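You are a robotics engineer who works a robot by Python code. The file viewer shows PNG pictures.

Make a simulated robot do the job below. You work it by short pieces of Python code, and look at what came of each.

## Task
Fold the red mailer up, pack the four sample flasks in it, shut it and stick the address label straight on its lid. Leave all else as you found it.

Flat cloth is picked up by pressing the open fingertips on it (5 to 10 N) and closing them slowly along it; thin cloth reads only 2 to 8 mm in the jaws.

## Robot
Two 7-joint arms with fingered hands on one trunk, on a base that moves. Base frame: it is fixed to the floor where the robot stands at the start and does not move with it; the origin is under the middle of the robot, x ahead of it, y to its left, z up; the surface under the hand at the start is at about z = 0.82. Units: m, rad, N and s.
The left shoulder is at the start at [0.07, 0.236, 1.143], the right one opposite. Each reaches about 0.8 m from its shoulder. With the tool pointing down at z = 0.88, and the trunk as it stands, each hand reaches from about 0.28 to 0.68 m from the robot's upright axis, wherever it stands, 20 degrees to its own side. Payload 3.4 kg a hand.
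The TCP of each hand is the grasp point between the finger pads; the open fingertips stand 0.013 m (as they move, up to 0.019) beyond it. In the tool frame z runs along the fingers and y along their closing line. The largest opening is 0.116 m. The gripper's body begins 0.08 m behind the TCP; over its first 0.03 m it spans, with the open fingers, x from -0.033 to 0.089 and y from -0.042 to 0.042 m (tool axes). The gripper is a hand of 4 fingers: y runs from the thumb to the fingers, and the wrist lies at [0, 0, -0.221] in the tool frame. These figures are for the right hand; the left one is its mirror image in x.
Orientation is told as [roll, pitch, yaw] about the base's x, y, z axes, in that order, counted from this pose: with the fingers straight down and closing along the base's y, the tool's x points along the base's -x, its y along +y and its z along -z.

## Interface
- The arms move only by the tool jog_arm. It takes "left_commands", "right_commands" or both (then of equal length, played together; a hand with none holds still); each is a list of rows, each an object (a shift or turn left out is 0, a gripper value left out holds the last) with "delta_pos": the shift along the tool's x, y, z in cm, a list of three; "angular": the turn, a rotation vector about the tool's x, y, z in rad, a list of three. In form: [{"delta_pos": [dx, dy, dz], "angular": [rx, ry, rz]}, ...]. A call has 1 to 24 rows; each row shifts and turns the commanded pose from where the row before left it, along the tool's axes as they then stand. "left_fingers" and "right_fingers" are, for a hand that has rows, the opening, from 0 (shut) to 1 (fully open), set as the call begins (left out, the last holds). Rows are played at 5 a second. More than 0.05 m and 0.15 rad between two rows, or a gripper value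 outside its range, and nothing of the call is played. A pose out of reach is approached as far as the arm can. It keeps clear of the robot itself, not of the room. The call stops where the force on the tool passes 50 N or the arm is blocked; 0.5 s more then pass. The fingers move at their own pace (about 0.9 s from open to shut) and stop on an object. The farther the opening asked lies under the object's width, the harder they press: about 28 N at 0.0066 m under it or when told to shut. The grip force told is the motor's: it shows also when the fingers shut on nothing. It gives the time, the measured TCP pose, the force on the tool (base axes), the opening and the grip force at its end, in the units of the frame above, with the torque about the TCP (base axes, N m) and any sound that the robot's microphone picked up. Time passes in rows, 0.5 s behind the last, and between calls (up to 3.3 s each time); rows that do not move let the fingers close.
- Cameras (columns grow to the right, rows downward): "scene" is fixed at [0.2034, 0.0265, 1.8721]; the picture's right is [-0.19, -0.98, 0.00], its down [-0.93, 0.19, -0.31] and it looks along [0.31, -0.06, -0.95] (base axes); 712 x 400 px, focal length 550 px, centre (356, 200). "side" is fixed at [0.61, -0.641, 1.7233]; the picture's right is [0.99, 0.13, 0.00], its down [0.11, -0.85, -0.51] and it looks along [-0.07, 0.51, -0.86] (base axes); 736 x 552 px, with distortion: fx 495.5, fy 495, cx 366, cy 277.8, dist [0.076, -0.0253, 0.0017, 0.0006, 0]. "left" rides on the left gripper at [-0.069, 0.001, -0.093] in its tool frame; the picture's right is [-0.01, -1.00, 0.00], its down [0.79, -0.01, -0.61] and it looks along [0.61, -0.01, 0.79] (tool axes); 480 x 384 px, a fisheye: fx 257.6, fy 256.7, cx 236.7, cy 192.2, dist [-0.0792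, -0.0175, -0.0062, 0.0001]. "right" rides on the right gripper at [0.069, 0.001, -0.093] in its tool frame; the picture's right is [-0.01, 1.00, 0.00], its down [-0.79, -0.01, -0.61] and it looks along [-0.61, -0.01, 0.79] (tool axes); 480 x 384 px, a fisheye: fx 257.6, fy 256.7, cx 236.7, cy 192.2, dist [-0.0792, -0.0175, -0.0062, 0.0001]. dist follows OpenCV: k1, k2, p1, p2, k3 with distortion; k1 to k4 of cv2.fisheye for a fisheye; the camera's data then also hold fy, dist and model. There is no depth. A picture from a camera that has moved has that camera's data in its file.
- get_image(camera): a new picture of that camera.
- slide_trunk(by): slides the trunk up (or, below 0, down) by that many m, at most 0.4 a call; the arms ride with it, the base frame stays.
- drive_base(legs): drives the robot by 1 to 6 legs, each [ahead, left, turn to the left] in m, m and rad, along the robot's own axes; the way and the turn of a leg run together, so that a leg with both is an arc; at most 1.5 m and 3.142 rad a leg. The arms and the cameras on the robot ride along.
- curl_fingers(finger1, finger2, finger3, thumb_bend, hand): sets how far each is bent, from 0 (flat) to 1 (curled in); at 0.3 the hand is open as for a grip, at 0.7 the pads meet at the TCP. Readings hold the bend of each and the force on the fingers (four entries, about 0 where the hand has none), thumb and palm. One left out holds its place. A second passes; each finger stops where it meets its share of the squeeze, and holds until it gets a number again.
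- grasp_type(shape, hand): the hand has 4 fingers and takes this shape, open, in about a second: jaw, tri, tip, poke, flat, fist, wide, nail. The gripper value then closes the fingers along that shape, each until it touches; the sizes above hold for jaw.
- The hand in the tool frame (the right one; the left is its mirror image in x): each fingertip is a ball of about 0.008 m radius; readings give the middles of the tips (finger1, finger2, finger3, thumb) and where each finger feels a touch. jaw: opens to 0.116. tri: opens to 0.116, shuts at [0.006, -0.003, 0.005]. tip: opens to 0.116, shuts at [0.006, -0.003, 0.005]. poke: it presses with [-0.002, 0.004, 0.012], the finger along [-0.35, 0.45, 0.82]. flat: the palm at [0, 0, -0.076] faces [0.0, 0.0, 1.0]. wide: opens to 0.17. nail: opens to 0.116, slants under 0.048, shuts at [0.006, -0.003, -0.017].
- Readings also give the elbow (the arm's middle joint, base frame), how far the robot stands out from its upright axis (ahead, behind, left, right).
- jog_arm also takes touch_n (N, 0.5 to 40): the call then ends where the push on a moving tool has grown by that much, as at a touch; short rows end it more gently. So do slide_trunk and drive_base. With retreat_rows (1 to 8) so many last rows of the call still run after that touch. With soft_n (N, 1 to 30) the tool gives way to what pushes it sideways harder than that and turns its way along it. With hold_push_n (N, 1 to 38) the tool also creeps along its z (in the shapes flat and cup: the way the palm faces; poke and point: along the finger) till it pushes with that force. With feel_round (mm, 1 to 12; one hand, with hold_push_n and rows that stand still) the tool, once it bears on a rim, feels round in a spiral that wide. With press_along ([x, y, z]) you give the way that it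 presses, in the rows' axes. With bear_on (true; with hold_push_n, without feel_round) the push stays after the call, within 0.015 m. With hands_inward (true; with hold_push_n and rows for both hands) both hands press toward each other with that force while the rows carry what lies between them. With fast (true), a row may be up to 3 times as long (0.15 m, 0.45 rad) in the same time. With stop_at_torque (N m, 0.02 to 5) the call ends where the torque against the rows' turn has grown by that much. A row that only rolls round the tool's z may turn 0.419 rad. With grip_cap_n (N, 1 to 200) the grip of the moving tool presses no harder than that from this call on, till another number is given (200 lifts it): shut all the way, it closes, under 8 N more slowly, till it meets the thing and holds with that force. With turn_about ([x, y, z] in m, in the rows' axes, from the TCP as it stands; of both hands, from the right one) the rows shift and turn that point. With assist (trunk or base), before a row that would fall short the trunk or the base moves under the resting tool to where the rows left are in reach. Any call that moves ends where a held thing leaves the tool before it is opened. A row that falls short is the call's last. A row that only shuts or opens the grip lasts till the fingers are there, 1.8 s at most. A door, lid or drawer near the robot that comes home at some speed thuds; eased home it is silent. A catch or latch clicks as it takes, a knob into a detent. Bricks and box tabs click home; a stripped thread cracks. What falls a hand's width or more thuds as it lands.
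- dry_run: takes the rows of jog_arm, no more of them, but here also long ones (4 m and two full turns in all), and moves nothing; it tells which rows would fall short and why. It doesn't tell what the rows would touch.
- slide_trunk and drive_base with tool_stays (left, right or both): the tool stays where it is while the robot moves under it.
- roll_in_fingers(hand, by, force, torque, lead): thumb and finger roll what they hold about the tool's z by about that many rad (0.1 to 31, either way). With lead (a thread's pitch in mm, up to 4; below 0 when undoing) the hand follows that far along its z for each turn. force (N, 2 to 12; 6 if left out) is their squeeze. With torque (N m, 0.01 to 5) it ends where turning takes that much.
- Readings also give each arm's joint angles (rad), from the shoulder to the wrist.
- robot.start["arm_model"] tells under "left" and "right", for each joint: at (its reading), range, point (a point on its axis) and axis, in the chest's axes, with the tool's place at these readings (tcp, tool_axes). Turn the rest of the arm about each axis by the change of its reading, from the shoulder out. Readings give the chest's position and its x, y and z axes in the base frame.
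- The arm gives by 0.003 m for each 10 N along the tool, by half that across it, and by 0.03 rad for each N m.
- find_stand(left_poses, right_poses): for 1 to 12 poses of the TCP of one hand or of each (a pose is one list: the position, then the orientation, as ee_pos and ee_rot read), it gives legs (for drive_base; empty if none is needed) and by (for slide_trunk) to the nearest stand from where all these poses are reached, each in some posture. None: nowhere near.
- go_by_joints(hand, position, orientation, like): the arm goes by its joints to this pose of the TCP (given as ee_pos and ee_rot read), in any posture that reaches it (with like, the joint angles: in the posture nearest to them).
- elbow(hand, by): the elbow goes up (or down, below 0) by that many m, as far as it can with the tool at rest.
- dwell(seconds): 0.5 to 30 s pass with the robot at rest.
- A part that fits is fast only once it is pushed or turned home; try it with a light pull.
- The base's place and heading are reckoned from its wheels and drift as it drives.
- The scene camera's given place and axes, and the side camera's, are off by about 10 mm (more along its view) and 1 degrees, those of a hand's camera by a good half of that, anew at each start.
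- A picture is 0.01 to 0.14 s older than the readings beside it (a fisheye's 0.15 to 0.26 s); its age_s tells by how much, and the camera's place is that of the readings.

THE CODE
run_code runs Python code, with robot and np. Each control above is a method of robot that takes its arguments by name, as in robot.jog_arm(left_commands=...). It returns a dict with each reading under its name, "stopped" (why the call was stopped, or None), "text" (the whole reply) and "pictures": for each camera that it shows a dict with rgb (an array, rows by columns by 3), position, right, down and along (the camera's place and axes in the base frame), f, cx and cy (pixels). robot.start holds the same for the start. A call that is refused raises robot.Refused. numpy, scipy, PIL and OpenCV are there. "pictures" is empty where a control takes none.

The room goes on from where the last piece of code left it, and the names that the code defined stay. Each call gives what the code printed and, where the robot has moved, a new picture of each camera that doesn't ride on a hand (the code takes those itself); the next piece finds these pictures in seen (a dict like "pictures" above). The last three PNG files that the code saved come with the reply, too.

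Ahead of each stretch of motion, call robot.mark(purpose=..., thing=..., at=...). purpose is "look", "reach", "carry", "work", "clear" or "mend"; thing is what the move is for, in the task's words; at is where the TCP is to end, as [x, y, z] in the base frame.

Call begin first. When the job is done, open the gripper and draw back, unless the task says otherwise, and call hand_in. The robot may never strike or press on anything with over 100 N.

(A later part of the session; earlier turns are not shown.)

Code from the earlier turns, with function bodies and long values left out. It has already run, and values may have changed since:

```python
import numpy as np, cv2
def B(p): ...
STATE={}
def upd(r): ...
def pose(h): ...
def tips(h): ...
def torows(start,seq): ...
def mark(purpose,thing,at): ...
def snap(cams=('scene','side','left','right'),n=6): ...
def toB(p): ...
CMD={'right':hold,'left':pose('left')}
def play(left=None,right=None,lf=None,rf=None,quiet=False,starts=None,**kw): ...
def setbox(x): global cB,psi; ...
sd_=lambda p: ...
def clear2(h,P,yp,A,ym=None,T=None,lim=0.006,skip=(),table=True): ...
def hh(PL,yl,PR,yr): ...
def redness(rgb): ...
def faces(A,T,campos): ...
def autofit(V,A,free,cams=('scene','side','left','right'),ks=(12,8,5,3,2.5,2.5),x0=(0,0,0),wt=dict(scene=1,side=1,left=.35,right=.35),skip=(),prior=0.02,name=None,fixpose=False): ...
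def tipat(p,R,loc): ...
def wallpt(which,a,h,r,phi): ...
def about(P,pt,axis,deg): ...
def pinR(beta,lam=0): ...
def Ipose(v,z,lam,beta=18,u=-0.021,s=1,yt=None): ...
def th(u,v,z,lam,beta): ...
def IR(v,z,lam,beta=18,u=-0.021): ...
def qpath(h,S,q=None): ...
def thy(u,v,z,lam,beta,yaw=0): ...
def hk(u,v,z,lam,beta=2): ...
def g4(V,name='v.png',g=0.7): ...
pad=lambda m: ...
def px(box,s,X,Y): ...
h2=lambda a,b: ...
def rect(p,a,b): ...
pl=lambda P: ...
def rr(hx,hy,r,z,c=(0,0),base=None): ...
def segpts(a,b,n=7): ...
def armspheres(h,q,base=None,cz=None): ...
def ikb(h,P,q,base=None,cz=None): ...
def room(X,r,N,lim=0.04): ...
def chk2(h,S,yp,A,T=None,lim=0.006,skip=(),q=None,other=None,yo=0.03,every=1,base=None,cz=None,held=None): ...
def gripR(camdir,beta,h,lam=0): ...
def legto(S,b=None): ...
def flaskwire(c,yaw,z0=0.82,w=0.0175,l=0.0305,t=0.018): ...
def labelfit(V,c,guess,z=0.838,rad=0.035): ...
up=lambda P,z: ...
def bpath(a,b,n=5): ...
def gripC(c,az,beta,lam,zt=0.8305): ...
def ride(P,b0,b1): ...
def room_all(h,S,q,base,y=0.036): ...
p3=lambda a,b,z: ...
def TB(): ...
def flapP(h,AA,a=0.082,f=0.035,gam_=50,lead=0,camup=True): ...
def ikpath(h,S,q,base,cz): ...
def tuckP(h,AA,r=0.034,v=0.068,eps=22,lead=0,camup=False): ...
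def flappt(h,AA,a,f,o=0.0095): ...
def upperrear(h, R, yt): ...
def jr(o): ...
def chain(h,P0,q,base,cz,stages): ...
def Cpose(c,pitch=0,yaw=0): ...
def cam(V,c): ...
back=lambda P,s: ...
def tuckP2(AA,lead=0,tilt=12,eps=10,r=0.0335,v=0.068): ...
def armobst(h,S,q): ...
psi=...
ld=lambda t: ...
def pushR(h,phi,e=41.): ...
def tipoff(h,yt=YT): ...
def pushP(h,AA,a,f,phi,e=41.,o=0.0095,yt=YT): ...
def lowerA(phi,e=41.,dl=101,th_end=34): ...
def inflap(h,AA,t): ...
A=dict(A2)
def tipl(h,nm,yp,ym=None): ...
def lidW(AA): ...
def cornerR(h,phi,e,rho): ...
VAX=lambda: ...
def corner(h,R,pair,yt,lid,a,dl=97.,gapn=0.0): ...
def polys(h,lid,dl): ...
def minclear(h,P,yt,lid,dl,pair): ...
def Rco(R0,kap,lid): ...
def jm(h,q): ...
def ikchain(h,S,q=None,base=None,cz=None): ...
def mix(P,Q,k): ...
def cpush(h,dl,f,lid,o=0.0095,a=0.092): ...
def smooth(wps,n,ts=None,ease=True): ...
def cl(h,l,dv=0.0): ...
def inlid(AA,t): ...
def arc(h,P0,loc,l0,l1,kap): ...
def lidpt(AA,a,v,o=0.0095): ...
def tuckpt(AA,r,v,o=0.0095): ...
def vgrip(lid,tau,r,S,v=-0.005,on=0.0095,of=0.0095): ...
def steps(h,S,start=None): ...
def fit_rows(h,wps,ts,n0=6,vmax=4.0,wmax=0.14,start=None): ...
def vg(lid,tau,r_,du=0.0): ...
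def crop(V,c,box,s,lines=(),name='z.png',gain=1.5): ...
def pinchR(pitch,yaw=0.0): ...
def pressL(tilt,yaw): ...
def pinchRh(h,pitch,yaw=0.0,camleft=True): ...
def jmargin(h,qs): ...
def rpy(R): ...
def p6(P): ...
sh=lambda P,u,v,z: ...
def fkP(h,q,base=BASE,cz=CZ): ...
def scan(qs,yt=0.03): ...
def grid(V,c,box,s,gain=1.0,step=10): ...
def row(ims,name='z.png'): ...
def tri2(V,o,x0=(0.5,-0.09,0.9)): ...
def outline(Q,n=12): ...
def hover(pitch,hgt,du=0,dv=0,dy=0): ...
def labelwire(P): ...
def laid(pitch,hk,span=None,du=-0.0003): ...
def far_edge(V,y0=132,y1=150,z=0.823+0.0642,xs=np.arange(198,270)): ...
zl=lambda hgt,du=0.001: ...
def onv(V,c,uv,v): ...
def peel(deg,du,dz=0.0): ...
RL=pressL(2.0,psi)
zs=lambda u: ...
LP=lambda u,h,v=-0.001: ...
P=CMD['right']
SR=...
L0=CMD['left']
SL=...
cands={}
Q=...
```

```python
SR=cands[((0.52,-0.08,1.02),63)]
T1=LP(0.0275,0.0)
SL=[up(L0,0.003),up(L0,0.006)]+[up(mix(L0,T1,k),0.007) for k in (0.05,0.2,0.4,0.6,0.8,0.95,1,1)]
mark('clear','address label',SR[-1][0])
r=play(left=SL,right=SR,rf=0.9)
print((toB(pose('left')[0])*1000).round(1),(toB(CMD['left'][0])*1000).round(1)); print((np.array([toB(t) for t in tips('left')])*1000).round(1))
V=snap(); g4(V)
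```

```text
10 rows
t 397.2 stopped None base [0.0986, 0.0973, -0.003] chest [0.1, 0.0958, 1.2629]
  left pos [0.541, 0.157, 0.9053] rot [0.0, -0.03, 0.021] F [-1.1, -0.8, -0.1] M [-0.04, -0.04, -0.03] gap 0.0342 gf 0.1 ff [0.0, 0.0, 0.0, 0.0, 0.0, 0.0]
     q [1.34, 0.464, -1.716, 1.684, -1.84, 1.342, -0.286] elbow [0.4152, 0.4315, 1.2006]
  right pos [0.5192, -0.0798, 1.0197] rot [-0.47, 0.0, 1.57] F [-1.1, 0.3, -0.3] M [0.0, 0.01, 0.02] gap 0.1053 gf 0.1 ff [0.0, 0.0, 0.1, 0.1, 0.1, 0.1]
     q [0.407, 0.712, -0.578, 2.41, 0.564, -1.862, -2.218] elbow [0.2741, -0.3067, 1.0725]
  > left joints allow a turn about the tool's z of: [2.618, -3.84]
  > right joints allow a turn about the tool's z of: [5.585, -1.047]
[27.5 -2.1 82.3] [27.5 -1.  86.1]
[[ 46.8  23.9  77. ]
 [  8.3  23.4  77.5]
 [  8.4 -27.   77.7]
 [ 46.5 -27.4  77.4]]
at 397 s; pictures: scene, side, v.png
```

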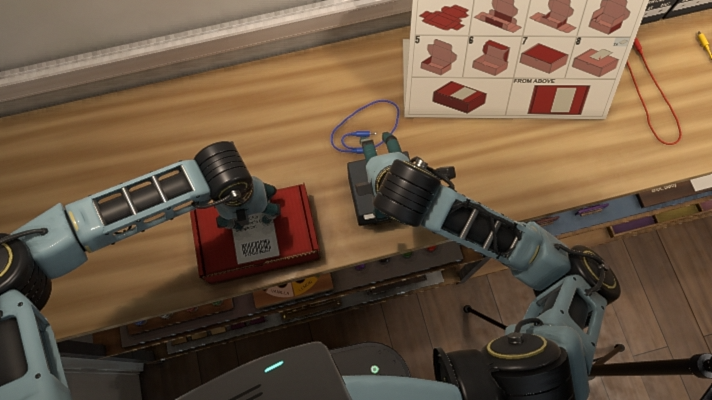

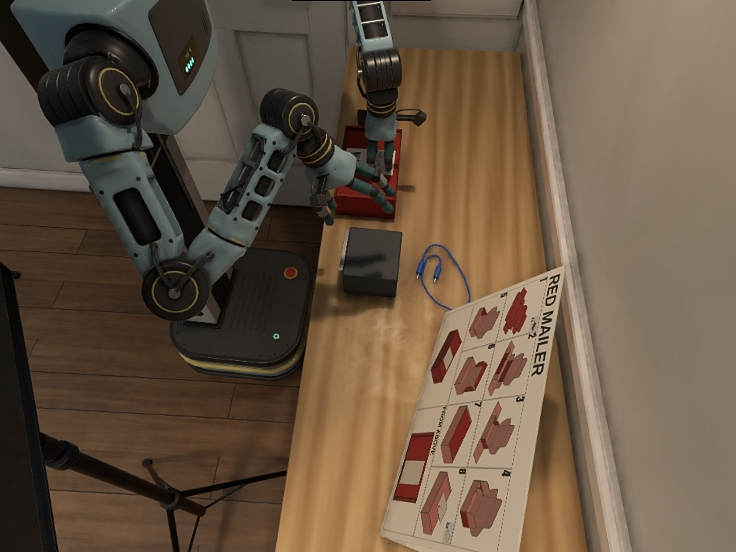

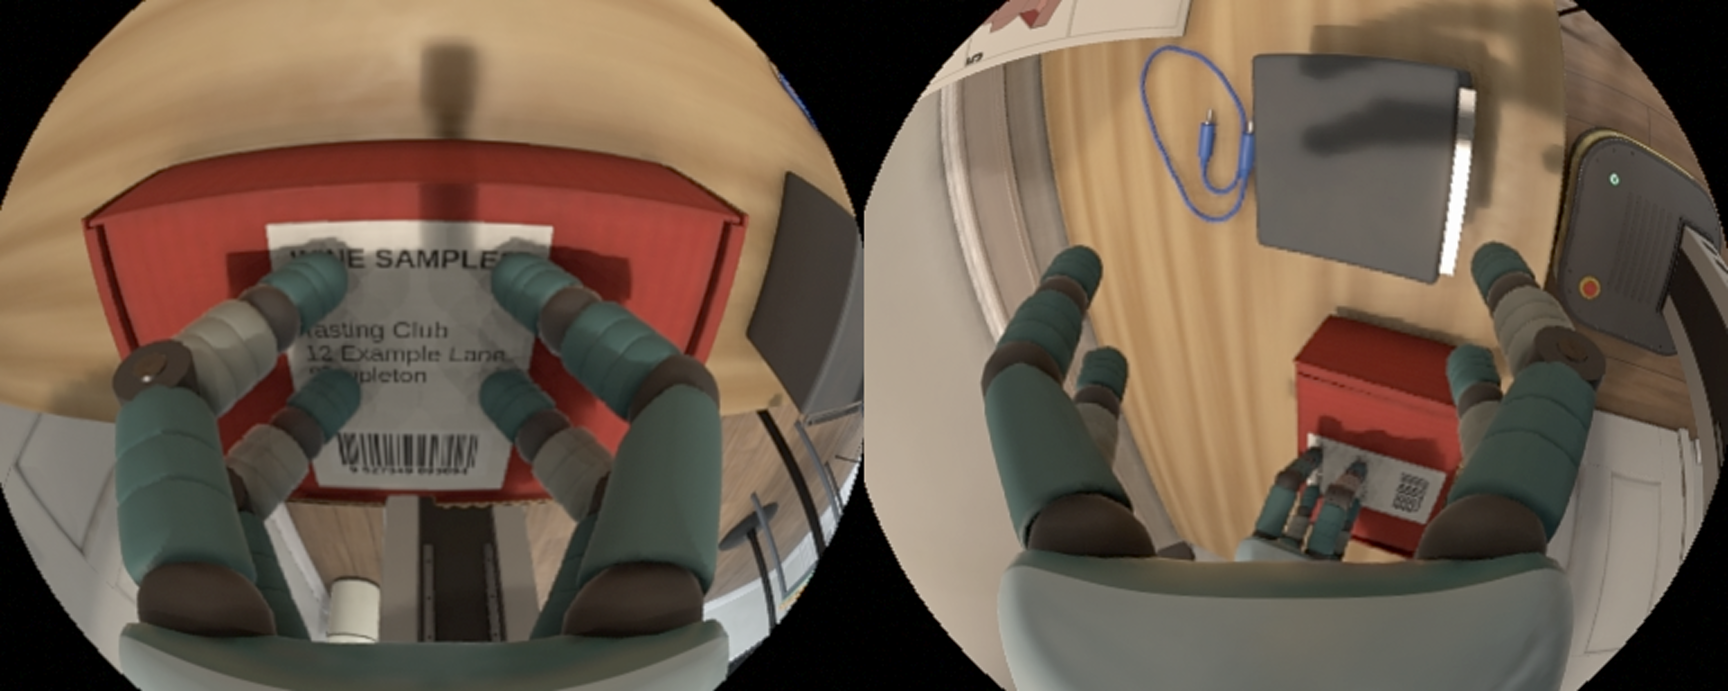

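```python
CMD['left']=pose('left'); L=CMD['left']
mark('work','address label',LP(0.0275,0)[0])
T=sh(L,0,0.001,0)
r=play(left=[T]*7,lf=0.008,hold_push_n=14,bear_on=True)
print(STATE['left_fingertips']); print((np.array([toB(t) for t in tips('left')])*1000).round(1))
V=snap(); g4(V)
```

```text
7 rows
t 399.9 stopped None base [0.0986, 0.0974, -0.003] chest [0.0971, 0.0952, 1.2636]
  left pos [0.5416, 0.158, 0.8998] rot [0.001, -0.039, 0.019] F [-1.2, 2.0, 13.6] M [0.14, -0.19, 0.03] gap 0.0001 gf 16.2 ff [0.0, 0.0, 0.0, 0.0, 0.0, 0.0]
     q [1.332, 0.463, -1.723, 1.674, -1.855, 1.33, -0.288] elbow [0.4172, 0.4274, 1.1956]
  > left_mean force: [-1.75, 1.2, 12.0]
  > right_mean force: [0.17, -0.03, -0.35]
  > left joints allow a turn about the tool's z of: [2.618, -3.84]
[[-0.019, 0.0058, 0.0045], [0.0186, 0.0076, 0.0031], [0.0193, -0.002, 0.0016], [-0.0189, -0.0038, 0.0042]]
[[47.3  4.8 73.1]
 [ 9.7  6.5 73. ]
 [ 8.9 -3.1 74.4]
 [47.2 -4.8 73.3]]
at 400 s; pictures: scene, side, v.png
```

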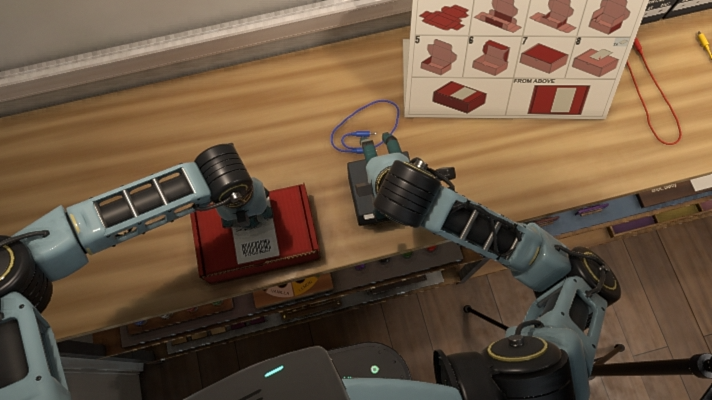

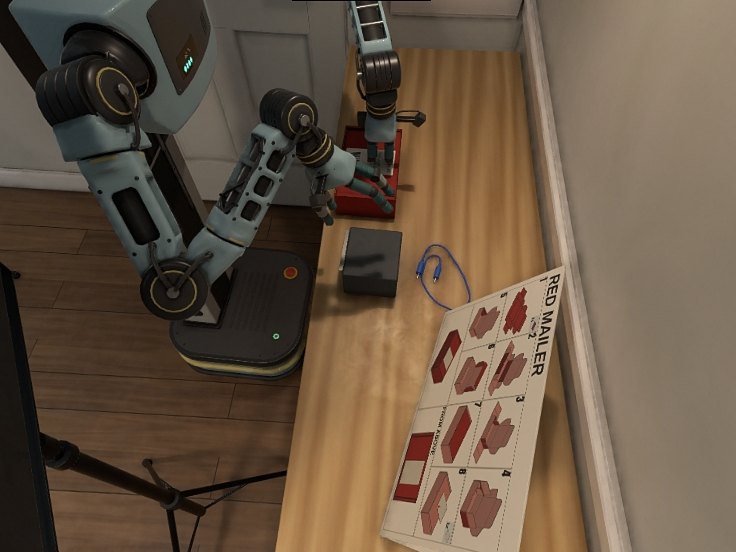

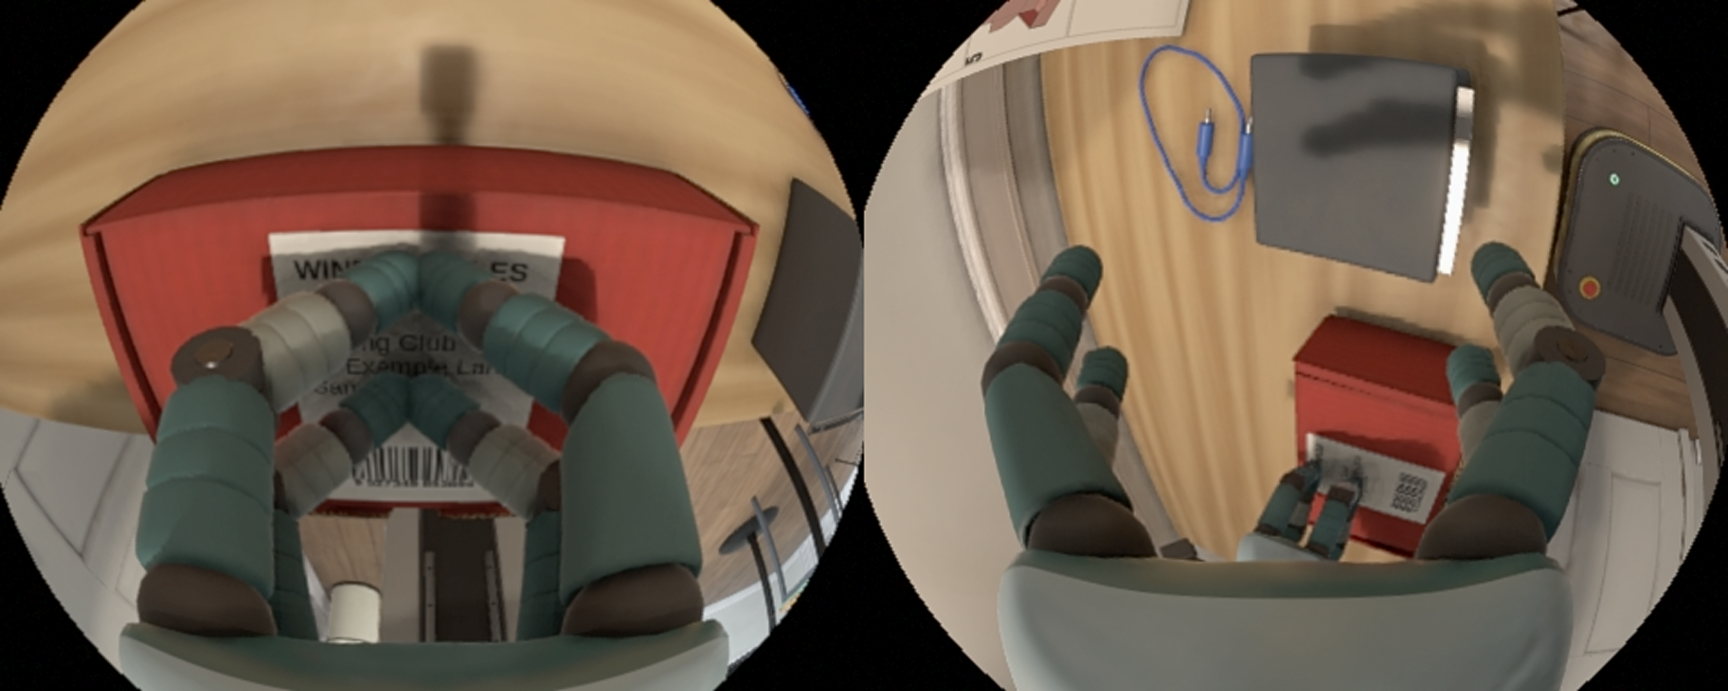

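```python
for i in range(2):
    r=upd(robot.dwell(seconds=0.5)); print({k:r[k] for k in ('left_ee_pos','left_wrist_force','left_mean force','left_moment','left_finger forces','left_fingertips') if k in r}, r.get('left_touch'))
```

```text
{'left_ee_pos': [0.5416, 0.158, 0.8997], 'left_wrist_force': [-1.7, 2.6, 14.2], 'left_mean force': [-1.8, 2.3, 13.6], 'left_moment': [0.06, -0.22, 0.07], 'left_finger forces': [0.0, 0.1, 0.1, 0.0, 0.0, 0.0], 'left_fingertips': [[-0.019, 0.0058, 0.0045], [0.0186, 0.0076, 0.0031], [0.0193, -0.002, 0.0016], [-0.0189, -0.0038, 0.0042]]} None
{'left_ee_pos': [0.5416, 0.158, 0.8997], 'left_wrist_force': [-1.8, 1.5, 13.4], 'left_mean force': [-1.98, 2.16, 13.47], 'left_moment': [0.08, -0.21, 0.07], 'left_finger forces': [0.1, 0.1, 0.0, 0.0, 0.0, 0.0], 'left_fingertips': [[-0.019, 0.0058, 0.0045], [0.0186, 0.0076, 0.0031], [0.0193, -0.002, 0.0016], [-0.0189, -0.0038, 0.0042]]} None
at 401 s; pictures: scene, side
```

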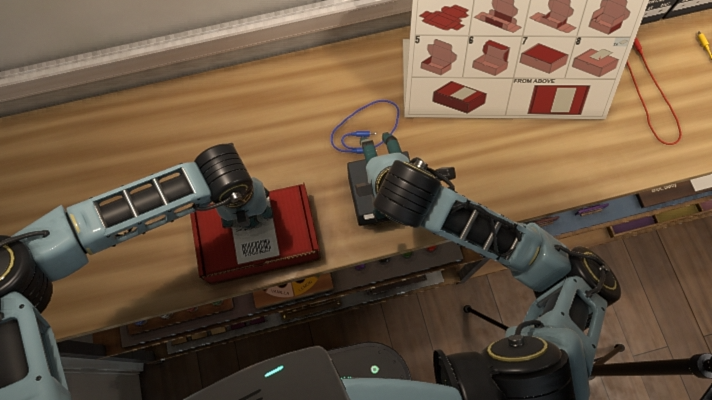

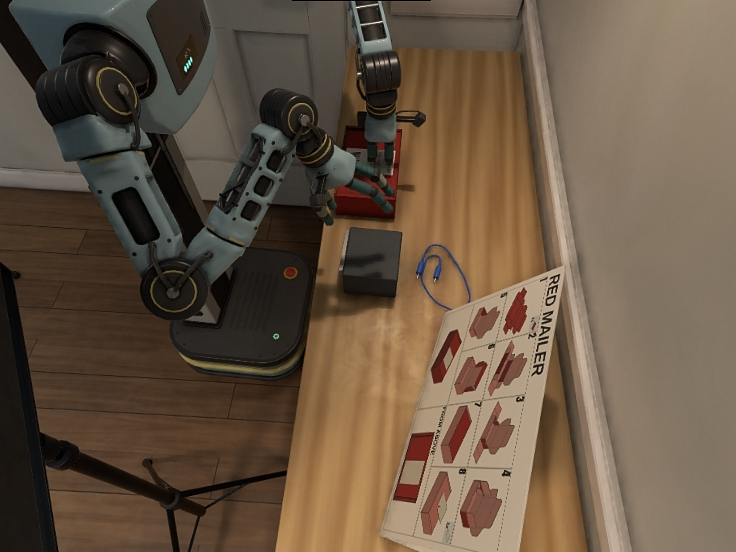

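```python
V=snap(); print(A)
x2,T,A2=autofit(V,A,['lid'],x0=None,name='b.png')
row([grid(V,'right',(230,160,350,320),6,1.4),grid(V,'left',(30,60,450,310),2,1.4,step=20)],'a.png')
```

```text
{'front': 90, 'back': 90.4, 'lid': 90.0, 'tuck': 90.0, 'dustL': 90.0, 'dustR': 90.0, 'eFL': 90, 'eFR': 90, 'eBL': 90, 'eBR': 90, 'sL': 90, 'sR': 90, 't1L': 90, 't2L': 90, 't1R': 90, 't2R': 90, 'roll': 0}
Traceback (most recent call last):
  File "code295", line 2, in <module>
    x2,T,A2=autofit(V,A,['lid'],x0=None,name='b.png')
            ~~~~~~~^^^^^^^^^^^^^^^^^^^^^^^^^^^^^^^^^^
  File "code80", line 2, in Tof
    T=H4(Rz(psi+x[2]),B((x[0],x[1],0)))
                ~^^^
IndexError: index 2 is out of bounds for axis 0 with size 2
at 401 s; pictures: none, as the robot has not moved
```

```python
try:
    x2,T,A2=autofit(V,A,['lid'],x0=np.array([0,0,0,90.0]),name='b.png')
except Exception as e: print(e)
row([grid(V,'right',(230,160,350,320),6,1.4),grid(V,'left',(30,60,450,310),2,1.4,step=20)],'a.png')
```

```text
Inconsistent shapes between `x_scale` and `x0`.
at 401 s; pictures: a.png
```

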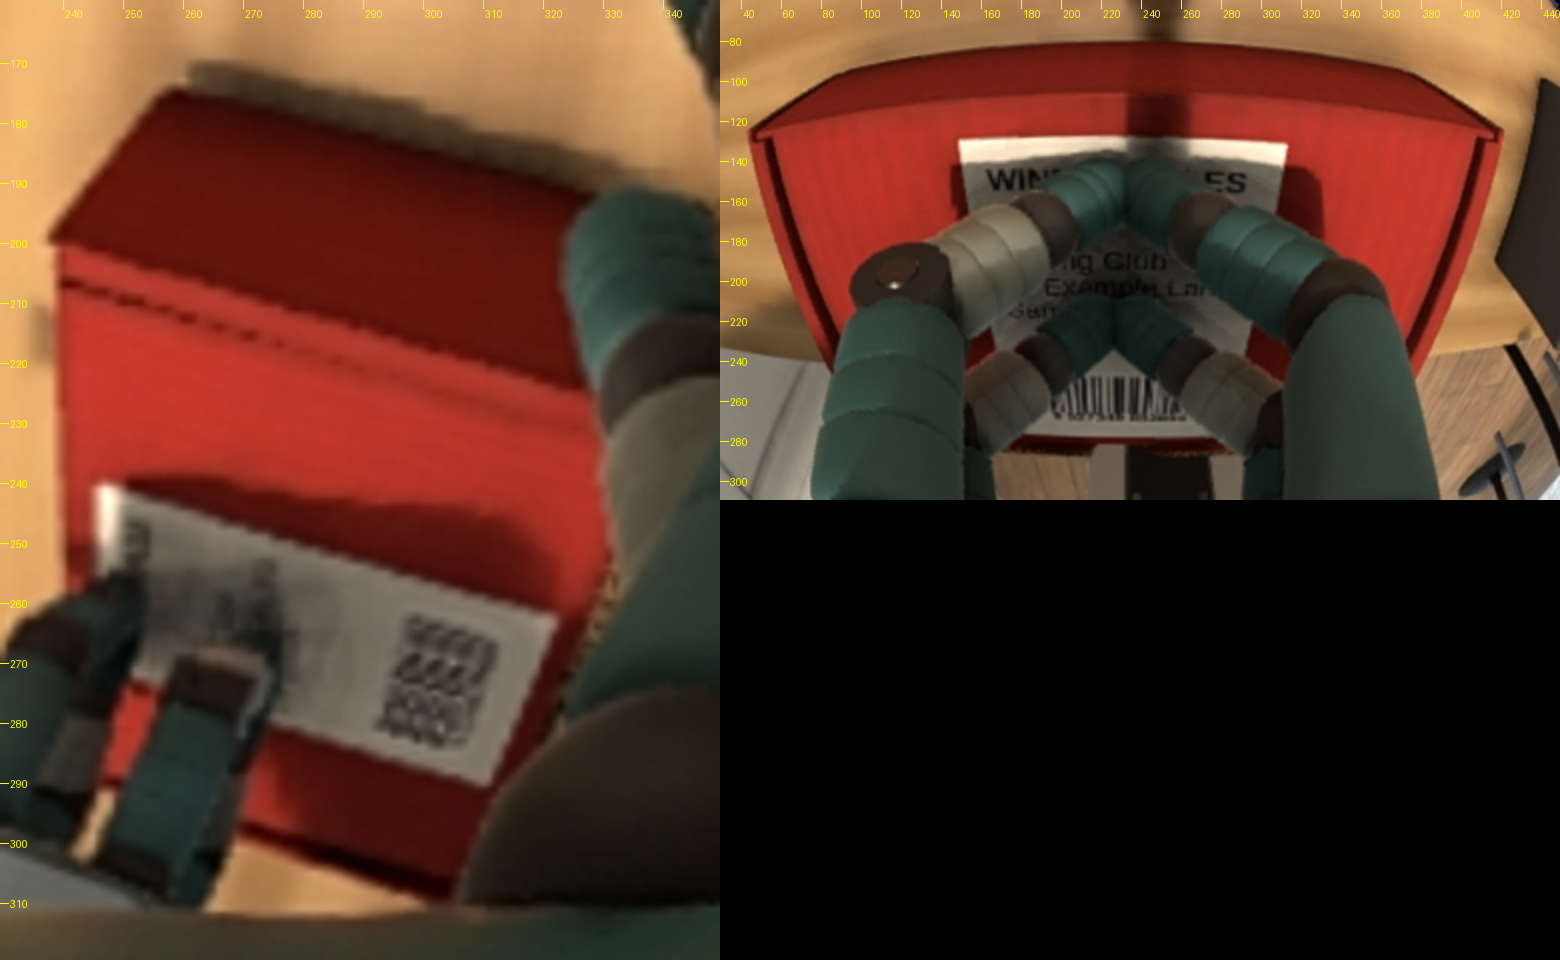

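```python
CMD['left']=pose('left'); L=CMD['left']; c_=toB(L[0])
T=about(L,(c_[0],c_[1],c_[2]-0.013),(0,1,0),-2.5)
mark('work','address label',T[0])
r=play(left=[mix(L,T,0.6)]+[T]*4,lf=0.044/0.17,hold_push_n=14,bear_on=True)
print(STATE['left_fingertips']); print((np.array([toB(t) for t in tips('left')])*1000).round(1))
V=snap(); g4(V)
```

```text
5 rows
t 402.6 stopped None base [0.0986, 0.0973, -0.003] chest [0.0966, 0.0953, 1.2634]
  left pos [0.5413, 0.1579, 0.901] rot [0.004, -0.065, 0.021] F [-0.1, -0.7, 12.9] M [0.05, 0.32, -0.02] gap 0.0461 gf 6.1 ff [0.0, 7.7, 5.5, 0.0, 0.1, 0.0]
     q [1.335, 0.468, -1.731, 1.702, -1.89, 1.325, -0.255] elbow [0.4135, 0.4306, 1.1992]
  > left_mean force: [-0.2, -0.32, 12.63]
  > left_touch: [-, [0.0231, 0.0351, 0.0124], [0.0235, -0.0391, 0.0131], -]
  > right_mean force: [0.15, 0.1, 0.05]
  > left joints allow a turn about the tool's z of: [2.793, -3.84]
[[-0.0192, 0.0283, 0.0038], [0.0186, 0.0323, 0.004], [0.0191, -0.0357, 0.0038], [-0.0184, -0.0294, 0.0042]]
[[ 47.1  27.2  75.6]
 [  9.4  31.1  72.9]
 [  9.2 -36.9  72.8]
 [ 46.6 -30.5  74.9]]
at 403 s; pictures: scene, side, v.png
```

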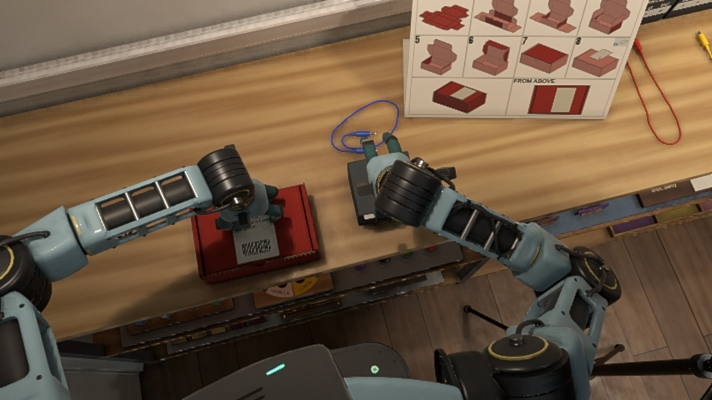

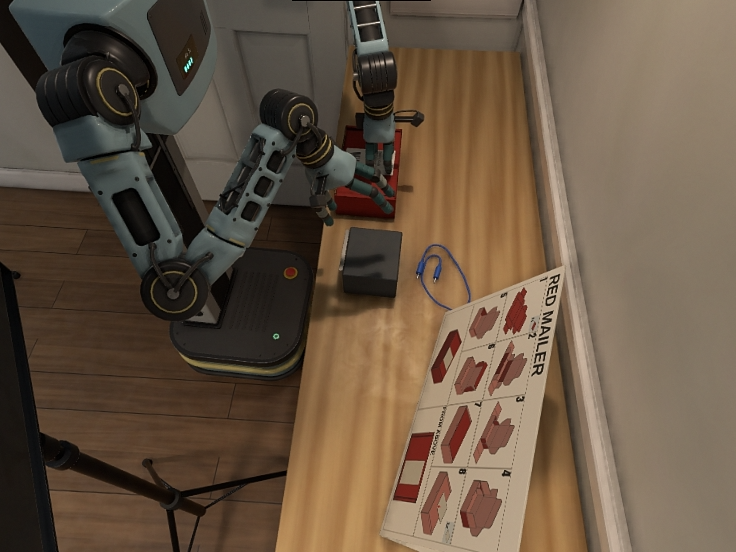

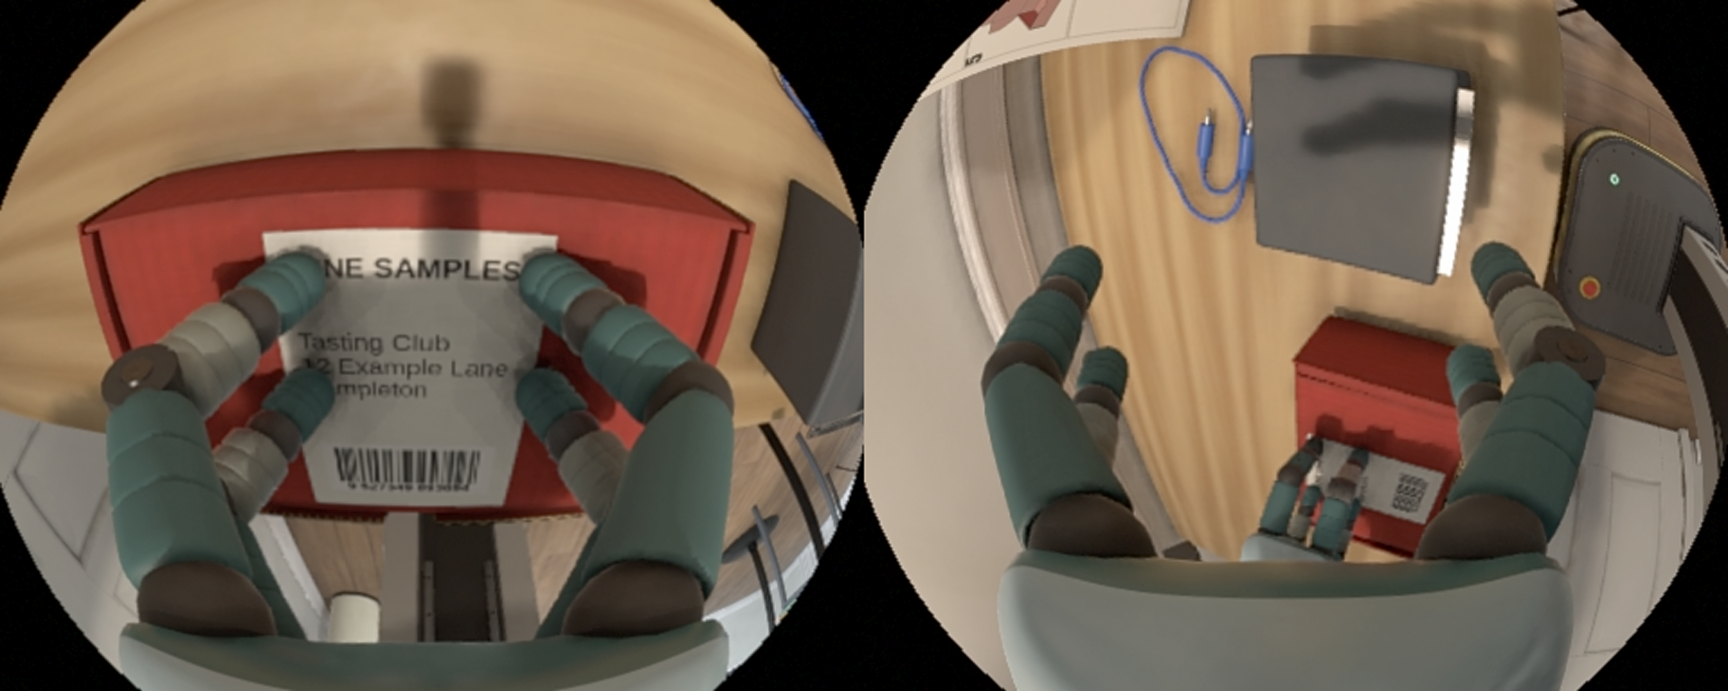

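```python
L=up(pose('left'),-0.004); CMD['left']=L
RL=pressL(2.2,psi)
T2=(B([-0.0285,0.0,0.0637+0.013+0.0045]),RL)
SL=[up(L,0.005),up(mix(L,T2,0.08),0.009),up(mix(L,T2,0.35),0.008),up(mix(L,T2,0.7),0.005),up(mix(L,T2,0.93),0.002),T2]
print([(toB(p[0])*1000).round(1) for p in SL])
mark('work','address label',B([-0.0285,0,0.0767]))
r=play(left=SL)
print((toB(pose('left')[0])*1000).round(1))
if not r['stopped']:
    L=CMD['left']; c_=toB(L[0]); T=about(L,(c_[0],c_[1],c_[2]-0.013),(0,1,0),-3.0)
    r=play(left=[L]*5+[mix(L,T,0.5)]+[T]*4,lf=0.02,hold_push_n=14,bear_on=True)
    print(STATE['left_fingertips']); print((np.array([toB(t) for t in tips('left')])*1000).round(1))
V=snap(); g4(V)
```

```text
[array([27.8, -1.2, 79. ]), array([23.3, -1.1, 83.6]), array([ 8.1, -0.8, 84.5]), array([-11.6,  -0.3,  84. ]), array([-24.6,  -0.1,  82.7]), array([-28.5,  -0. ,  81.2])]
6 rows
t 404.3 stopped None base [0.0986, 0.0973, -0.003] chest [0.0987, 0.095, 1.2627]
  left pos [0.4841, 0.1588, 0.9018] rot [-0.002, -0.049, 0.016] F [-0.1, 1.5, 0.8] M [0.01, 0.03, 0.0] gap 0.0441 gf 0.2 ff [0.0, 0.0, 0.1, 0.1, 0.0, 0.1]
     q [1.321, 0.538, -1.754, 1.925, -1.939, 1.353, -0.105] elbow [0.4039, 0.4476, 1.1943]
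  > left joints allow a turn about the tool's z of: [2.967, -3.665]
[-29.3   0.7  78.8]
10 rows
t 407.5 stopped stopped in row 7 (left hand): the held thing left the tool; the commanded pose is now the measured one base [0.0986, 0.0973, -0.003] chest [0.1005, 0.0947, 1.2622]
  left pos [0.4845, 0.1588, 0.8971] rot [-0.001, -0.046, 0.014] F [-0.5, 0.2, 7.4] M [0.04, 0.06, 0.04] gap 0.0033 gf 0.0 ff [0.9, 1.7, 1.6, 0.0, 2.0, 0.1]
     q [1.312, 0.531, -1.758, 1.913, -1.943, 1.347, -0.11] elbow [0.4071, 0.4456, 1.1948]
  > left_touch: [[-0.0138, 0.0091, 0.013], [0.022, 0.0078, 0.0138], [0.0224, -0.0083, 0.0125], [-0.0151, -0.0095, 0.0132]]
  > left joints allow a turn about the tool's z of: [2.967, -3.665]
  > stopped in row 7 (left hand): the held thing left the tool; the commanded pose is now the measured one
[[-0.0192, 0.0081, 0.004], [0.0189, 0.0076, 0.0046], [0.0189, -0.008, 0.0035], [-0.0199, -0.0078, 0.004]]
[[ -9.6   8.7  71. ]
 [-47.6   8.3  68.6]
 [-47.7  -7.3  69.7]
 [ -8.9  -7.2  71. ]]
at 408 s; pictures: scene, side, v.png
```

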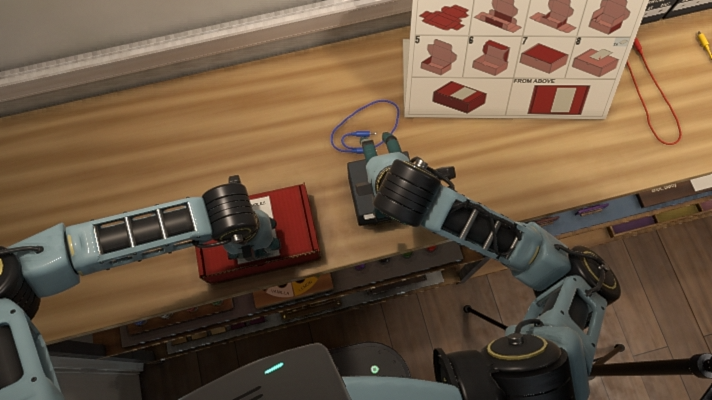

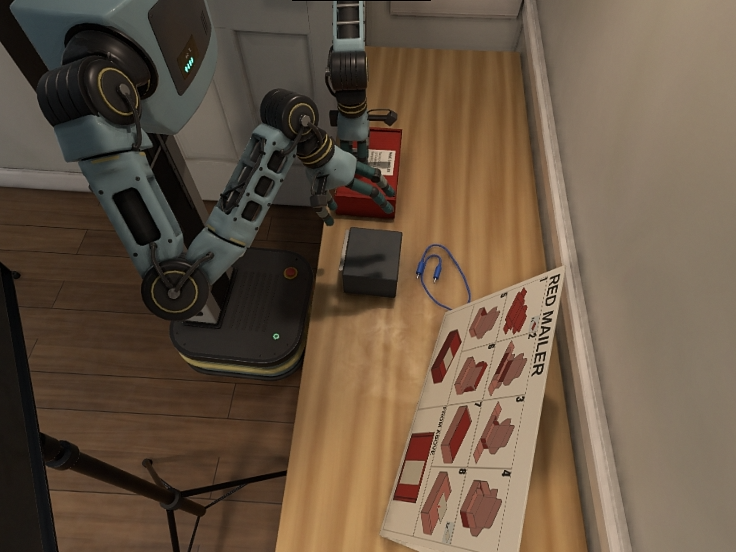

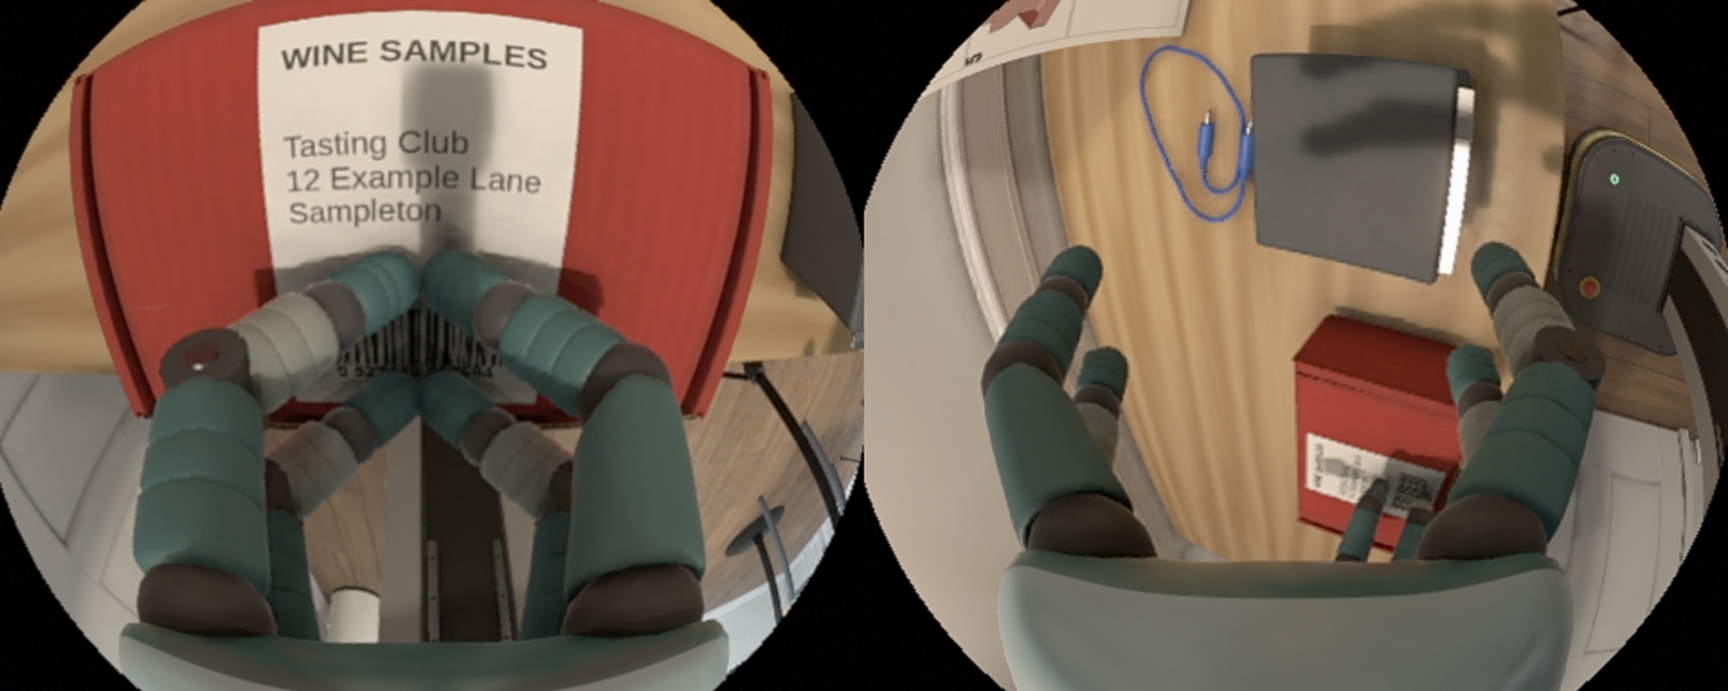

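```python
CMD['left']=pose('left'); L=CMD['left']; c_=toB(L[0])
T=about(L,(c_[0],c_[1],c_[2]-0.013),(0,1,0),-0.8)
mark('work','address label',T[0])
r=play(left=[T]*5,lf=0.040/0.17,hold_push_n=12,bear_on=True)
print(STATE['left_fingertips']); print((np.array([toB(t) for t in tips('left')])*1000).round(1))
V=snap(); g4(V)
```

```text
5 rows
t 409.2 stopped None base [0.0986, 0.0975, -0.001] chest [0.097, 0.0955, 1.2636]
  left pos [0.484, 0.159, 0.8975] rot [-0.006, -0.051, 0.018] F [-1.7, 5.3, 12.1] M [-0.24, 0.24, 0.04] gap 0.0406 gf 0.0 ff [16.7, 18.2, 24.6, 0.0, 0.1, 0.0]
     q [1.311, 0.536, -1.759, 1.913, -1.95, 1.34, -0.11] elbow [0.4051, 0.4443, 1.1941]
  > left_mean force: [-0.34, 0.95, 10.24]
  > left_touch: [[-0.0157, 0.0303, 0.0106], [0.0222, 0.0313, 0.0119], [0.0181, -0.0417, 0.0123], -]
  > right_mean force: [0.04, -0.17, 0.12]
  > left joints allow a turn about the tool's z of: [2.967, -3.665]
[[-0.0188, 0.0281, 0.004], [0.0193, 0.0283, 0.0036], [0.0193, -0.0393, 0.0043], [-0.0192, -0.0162, 0.0008]]
[[-10.5  29.   71.3]
 [-48.6  29.2  69.8]
 [-48.5 -38.4  69.5]
 [-10.2 -15.3  74.8]]
at 409 s; pictures: scene, side, v.png
```

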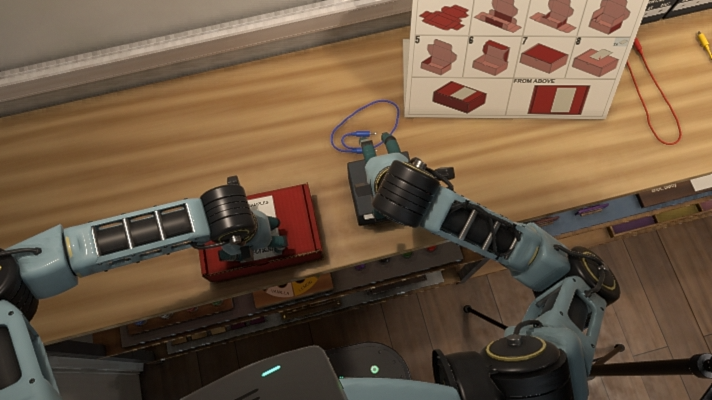

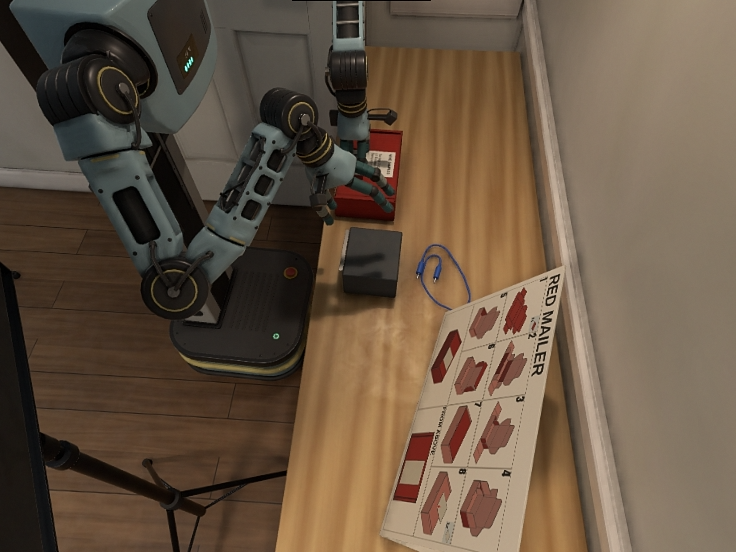

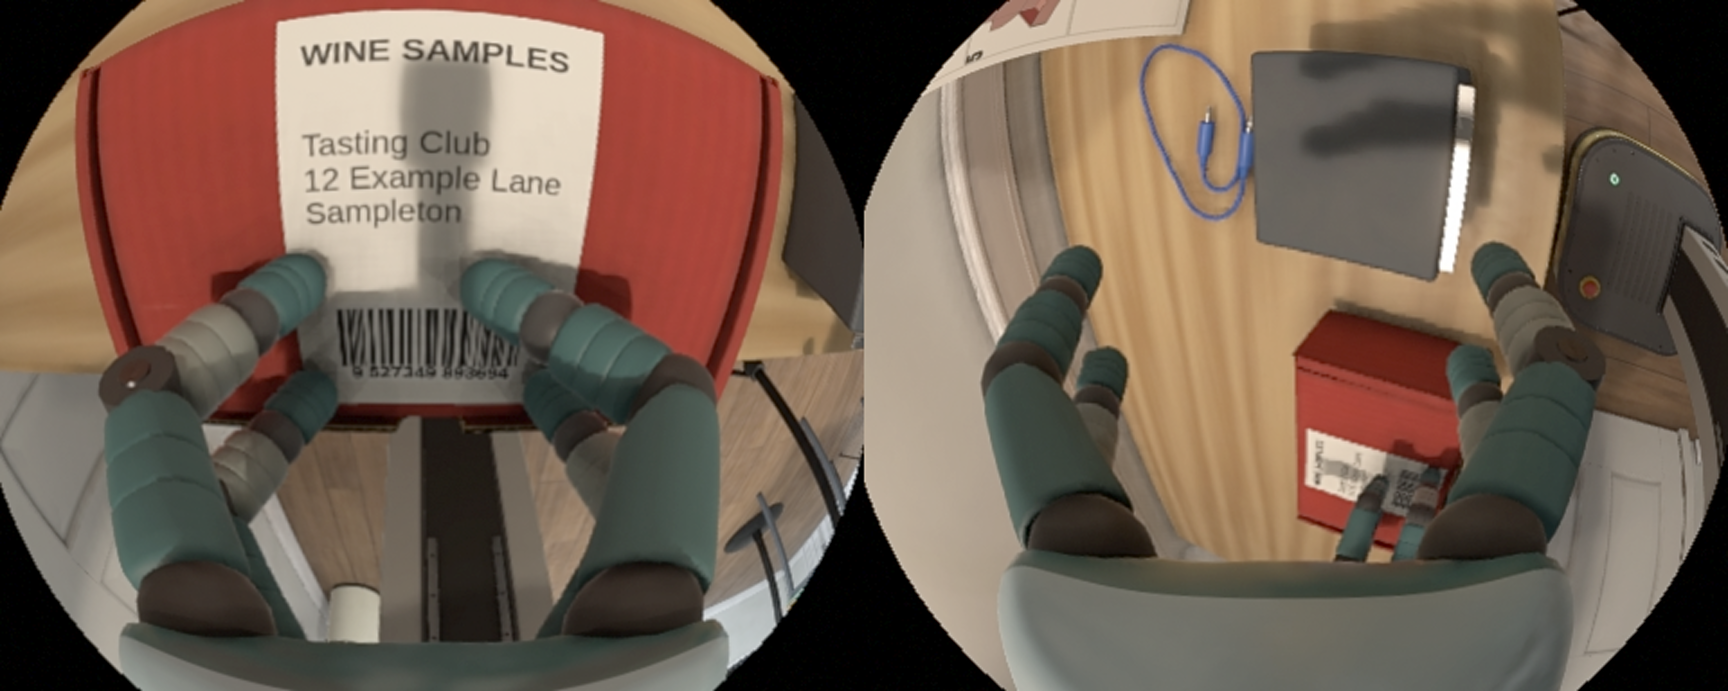

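```python
L=up(pose('left'),-0.003); CMD['left']=L
SL=[up(L,0.008),up(L,0.022),sh(L,0.004,0.002,0.038),sh(L,0.010,0.005,0.05)]
mark('clear','address label',SL[-1][0])
r=play(left=SL)
V=snap(); g4(V)
x2,T,A2=autofit(V,A,[],x0=np.zeros(3),name='b.png')
```

```text
4 rows
t 410.6 stopped None base [0.0986, 0.0973, -0.003] chest [0.0992, 0.095, 1.2634]
  left pos [0.4941, 0.1634, 0.943] rot [0.002, -0.059, 0.016] F [-0.5, 0.0, -1.5] M [-0.08, 0.01, -0.05] gap 0.0369 gf 0.1 ff [0.1, 5.4, 1.4, 0.0, 0.0, 0.0]
     q [1.384, 0.564, -1.695, 1.96, -1.864, 1.419, -0.126] elbow [0.4064, 0.4561, 1.2144]
  > left_touch: [-, [0.018, 0.0237, 0.012], [0.0192, -0.02, 0.0108], -]
  > left joints allow a turn about the tool's z of: [2.793, -3.491]
pose [ 0.0108 -0.0013 -0.0114] {} n 744 med 0.57
at 412 s; pictures: scene, side, v.png, b.png, h_b.png
```

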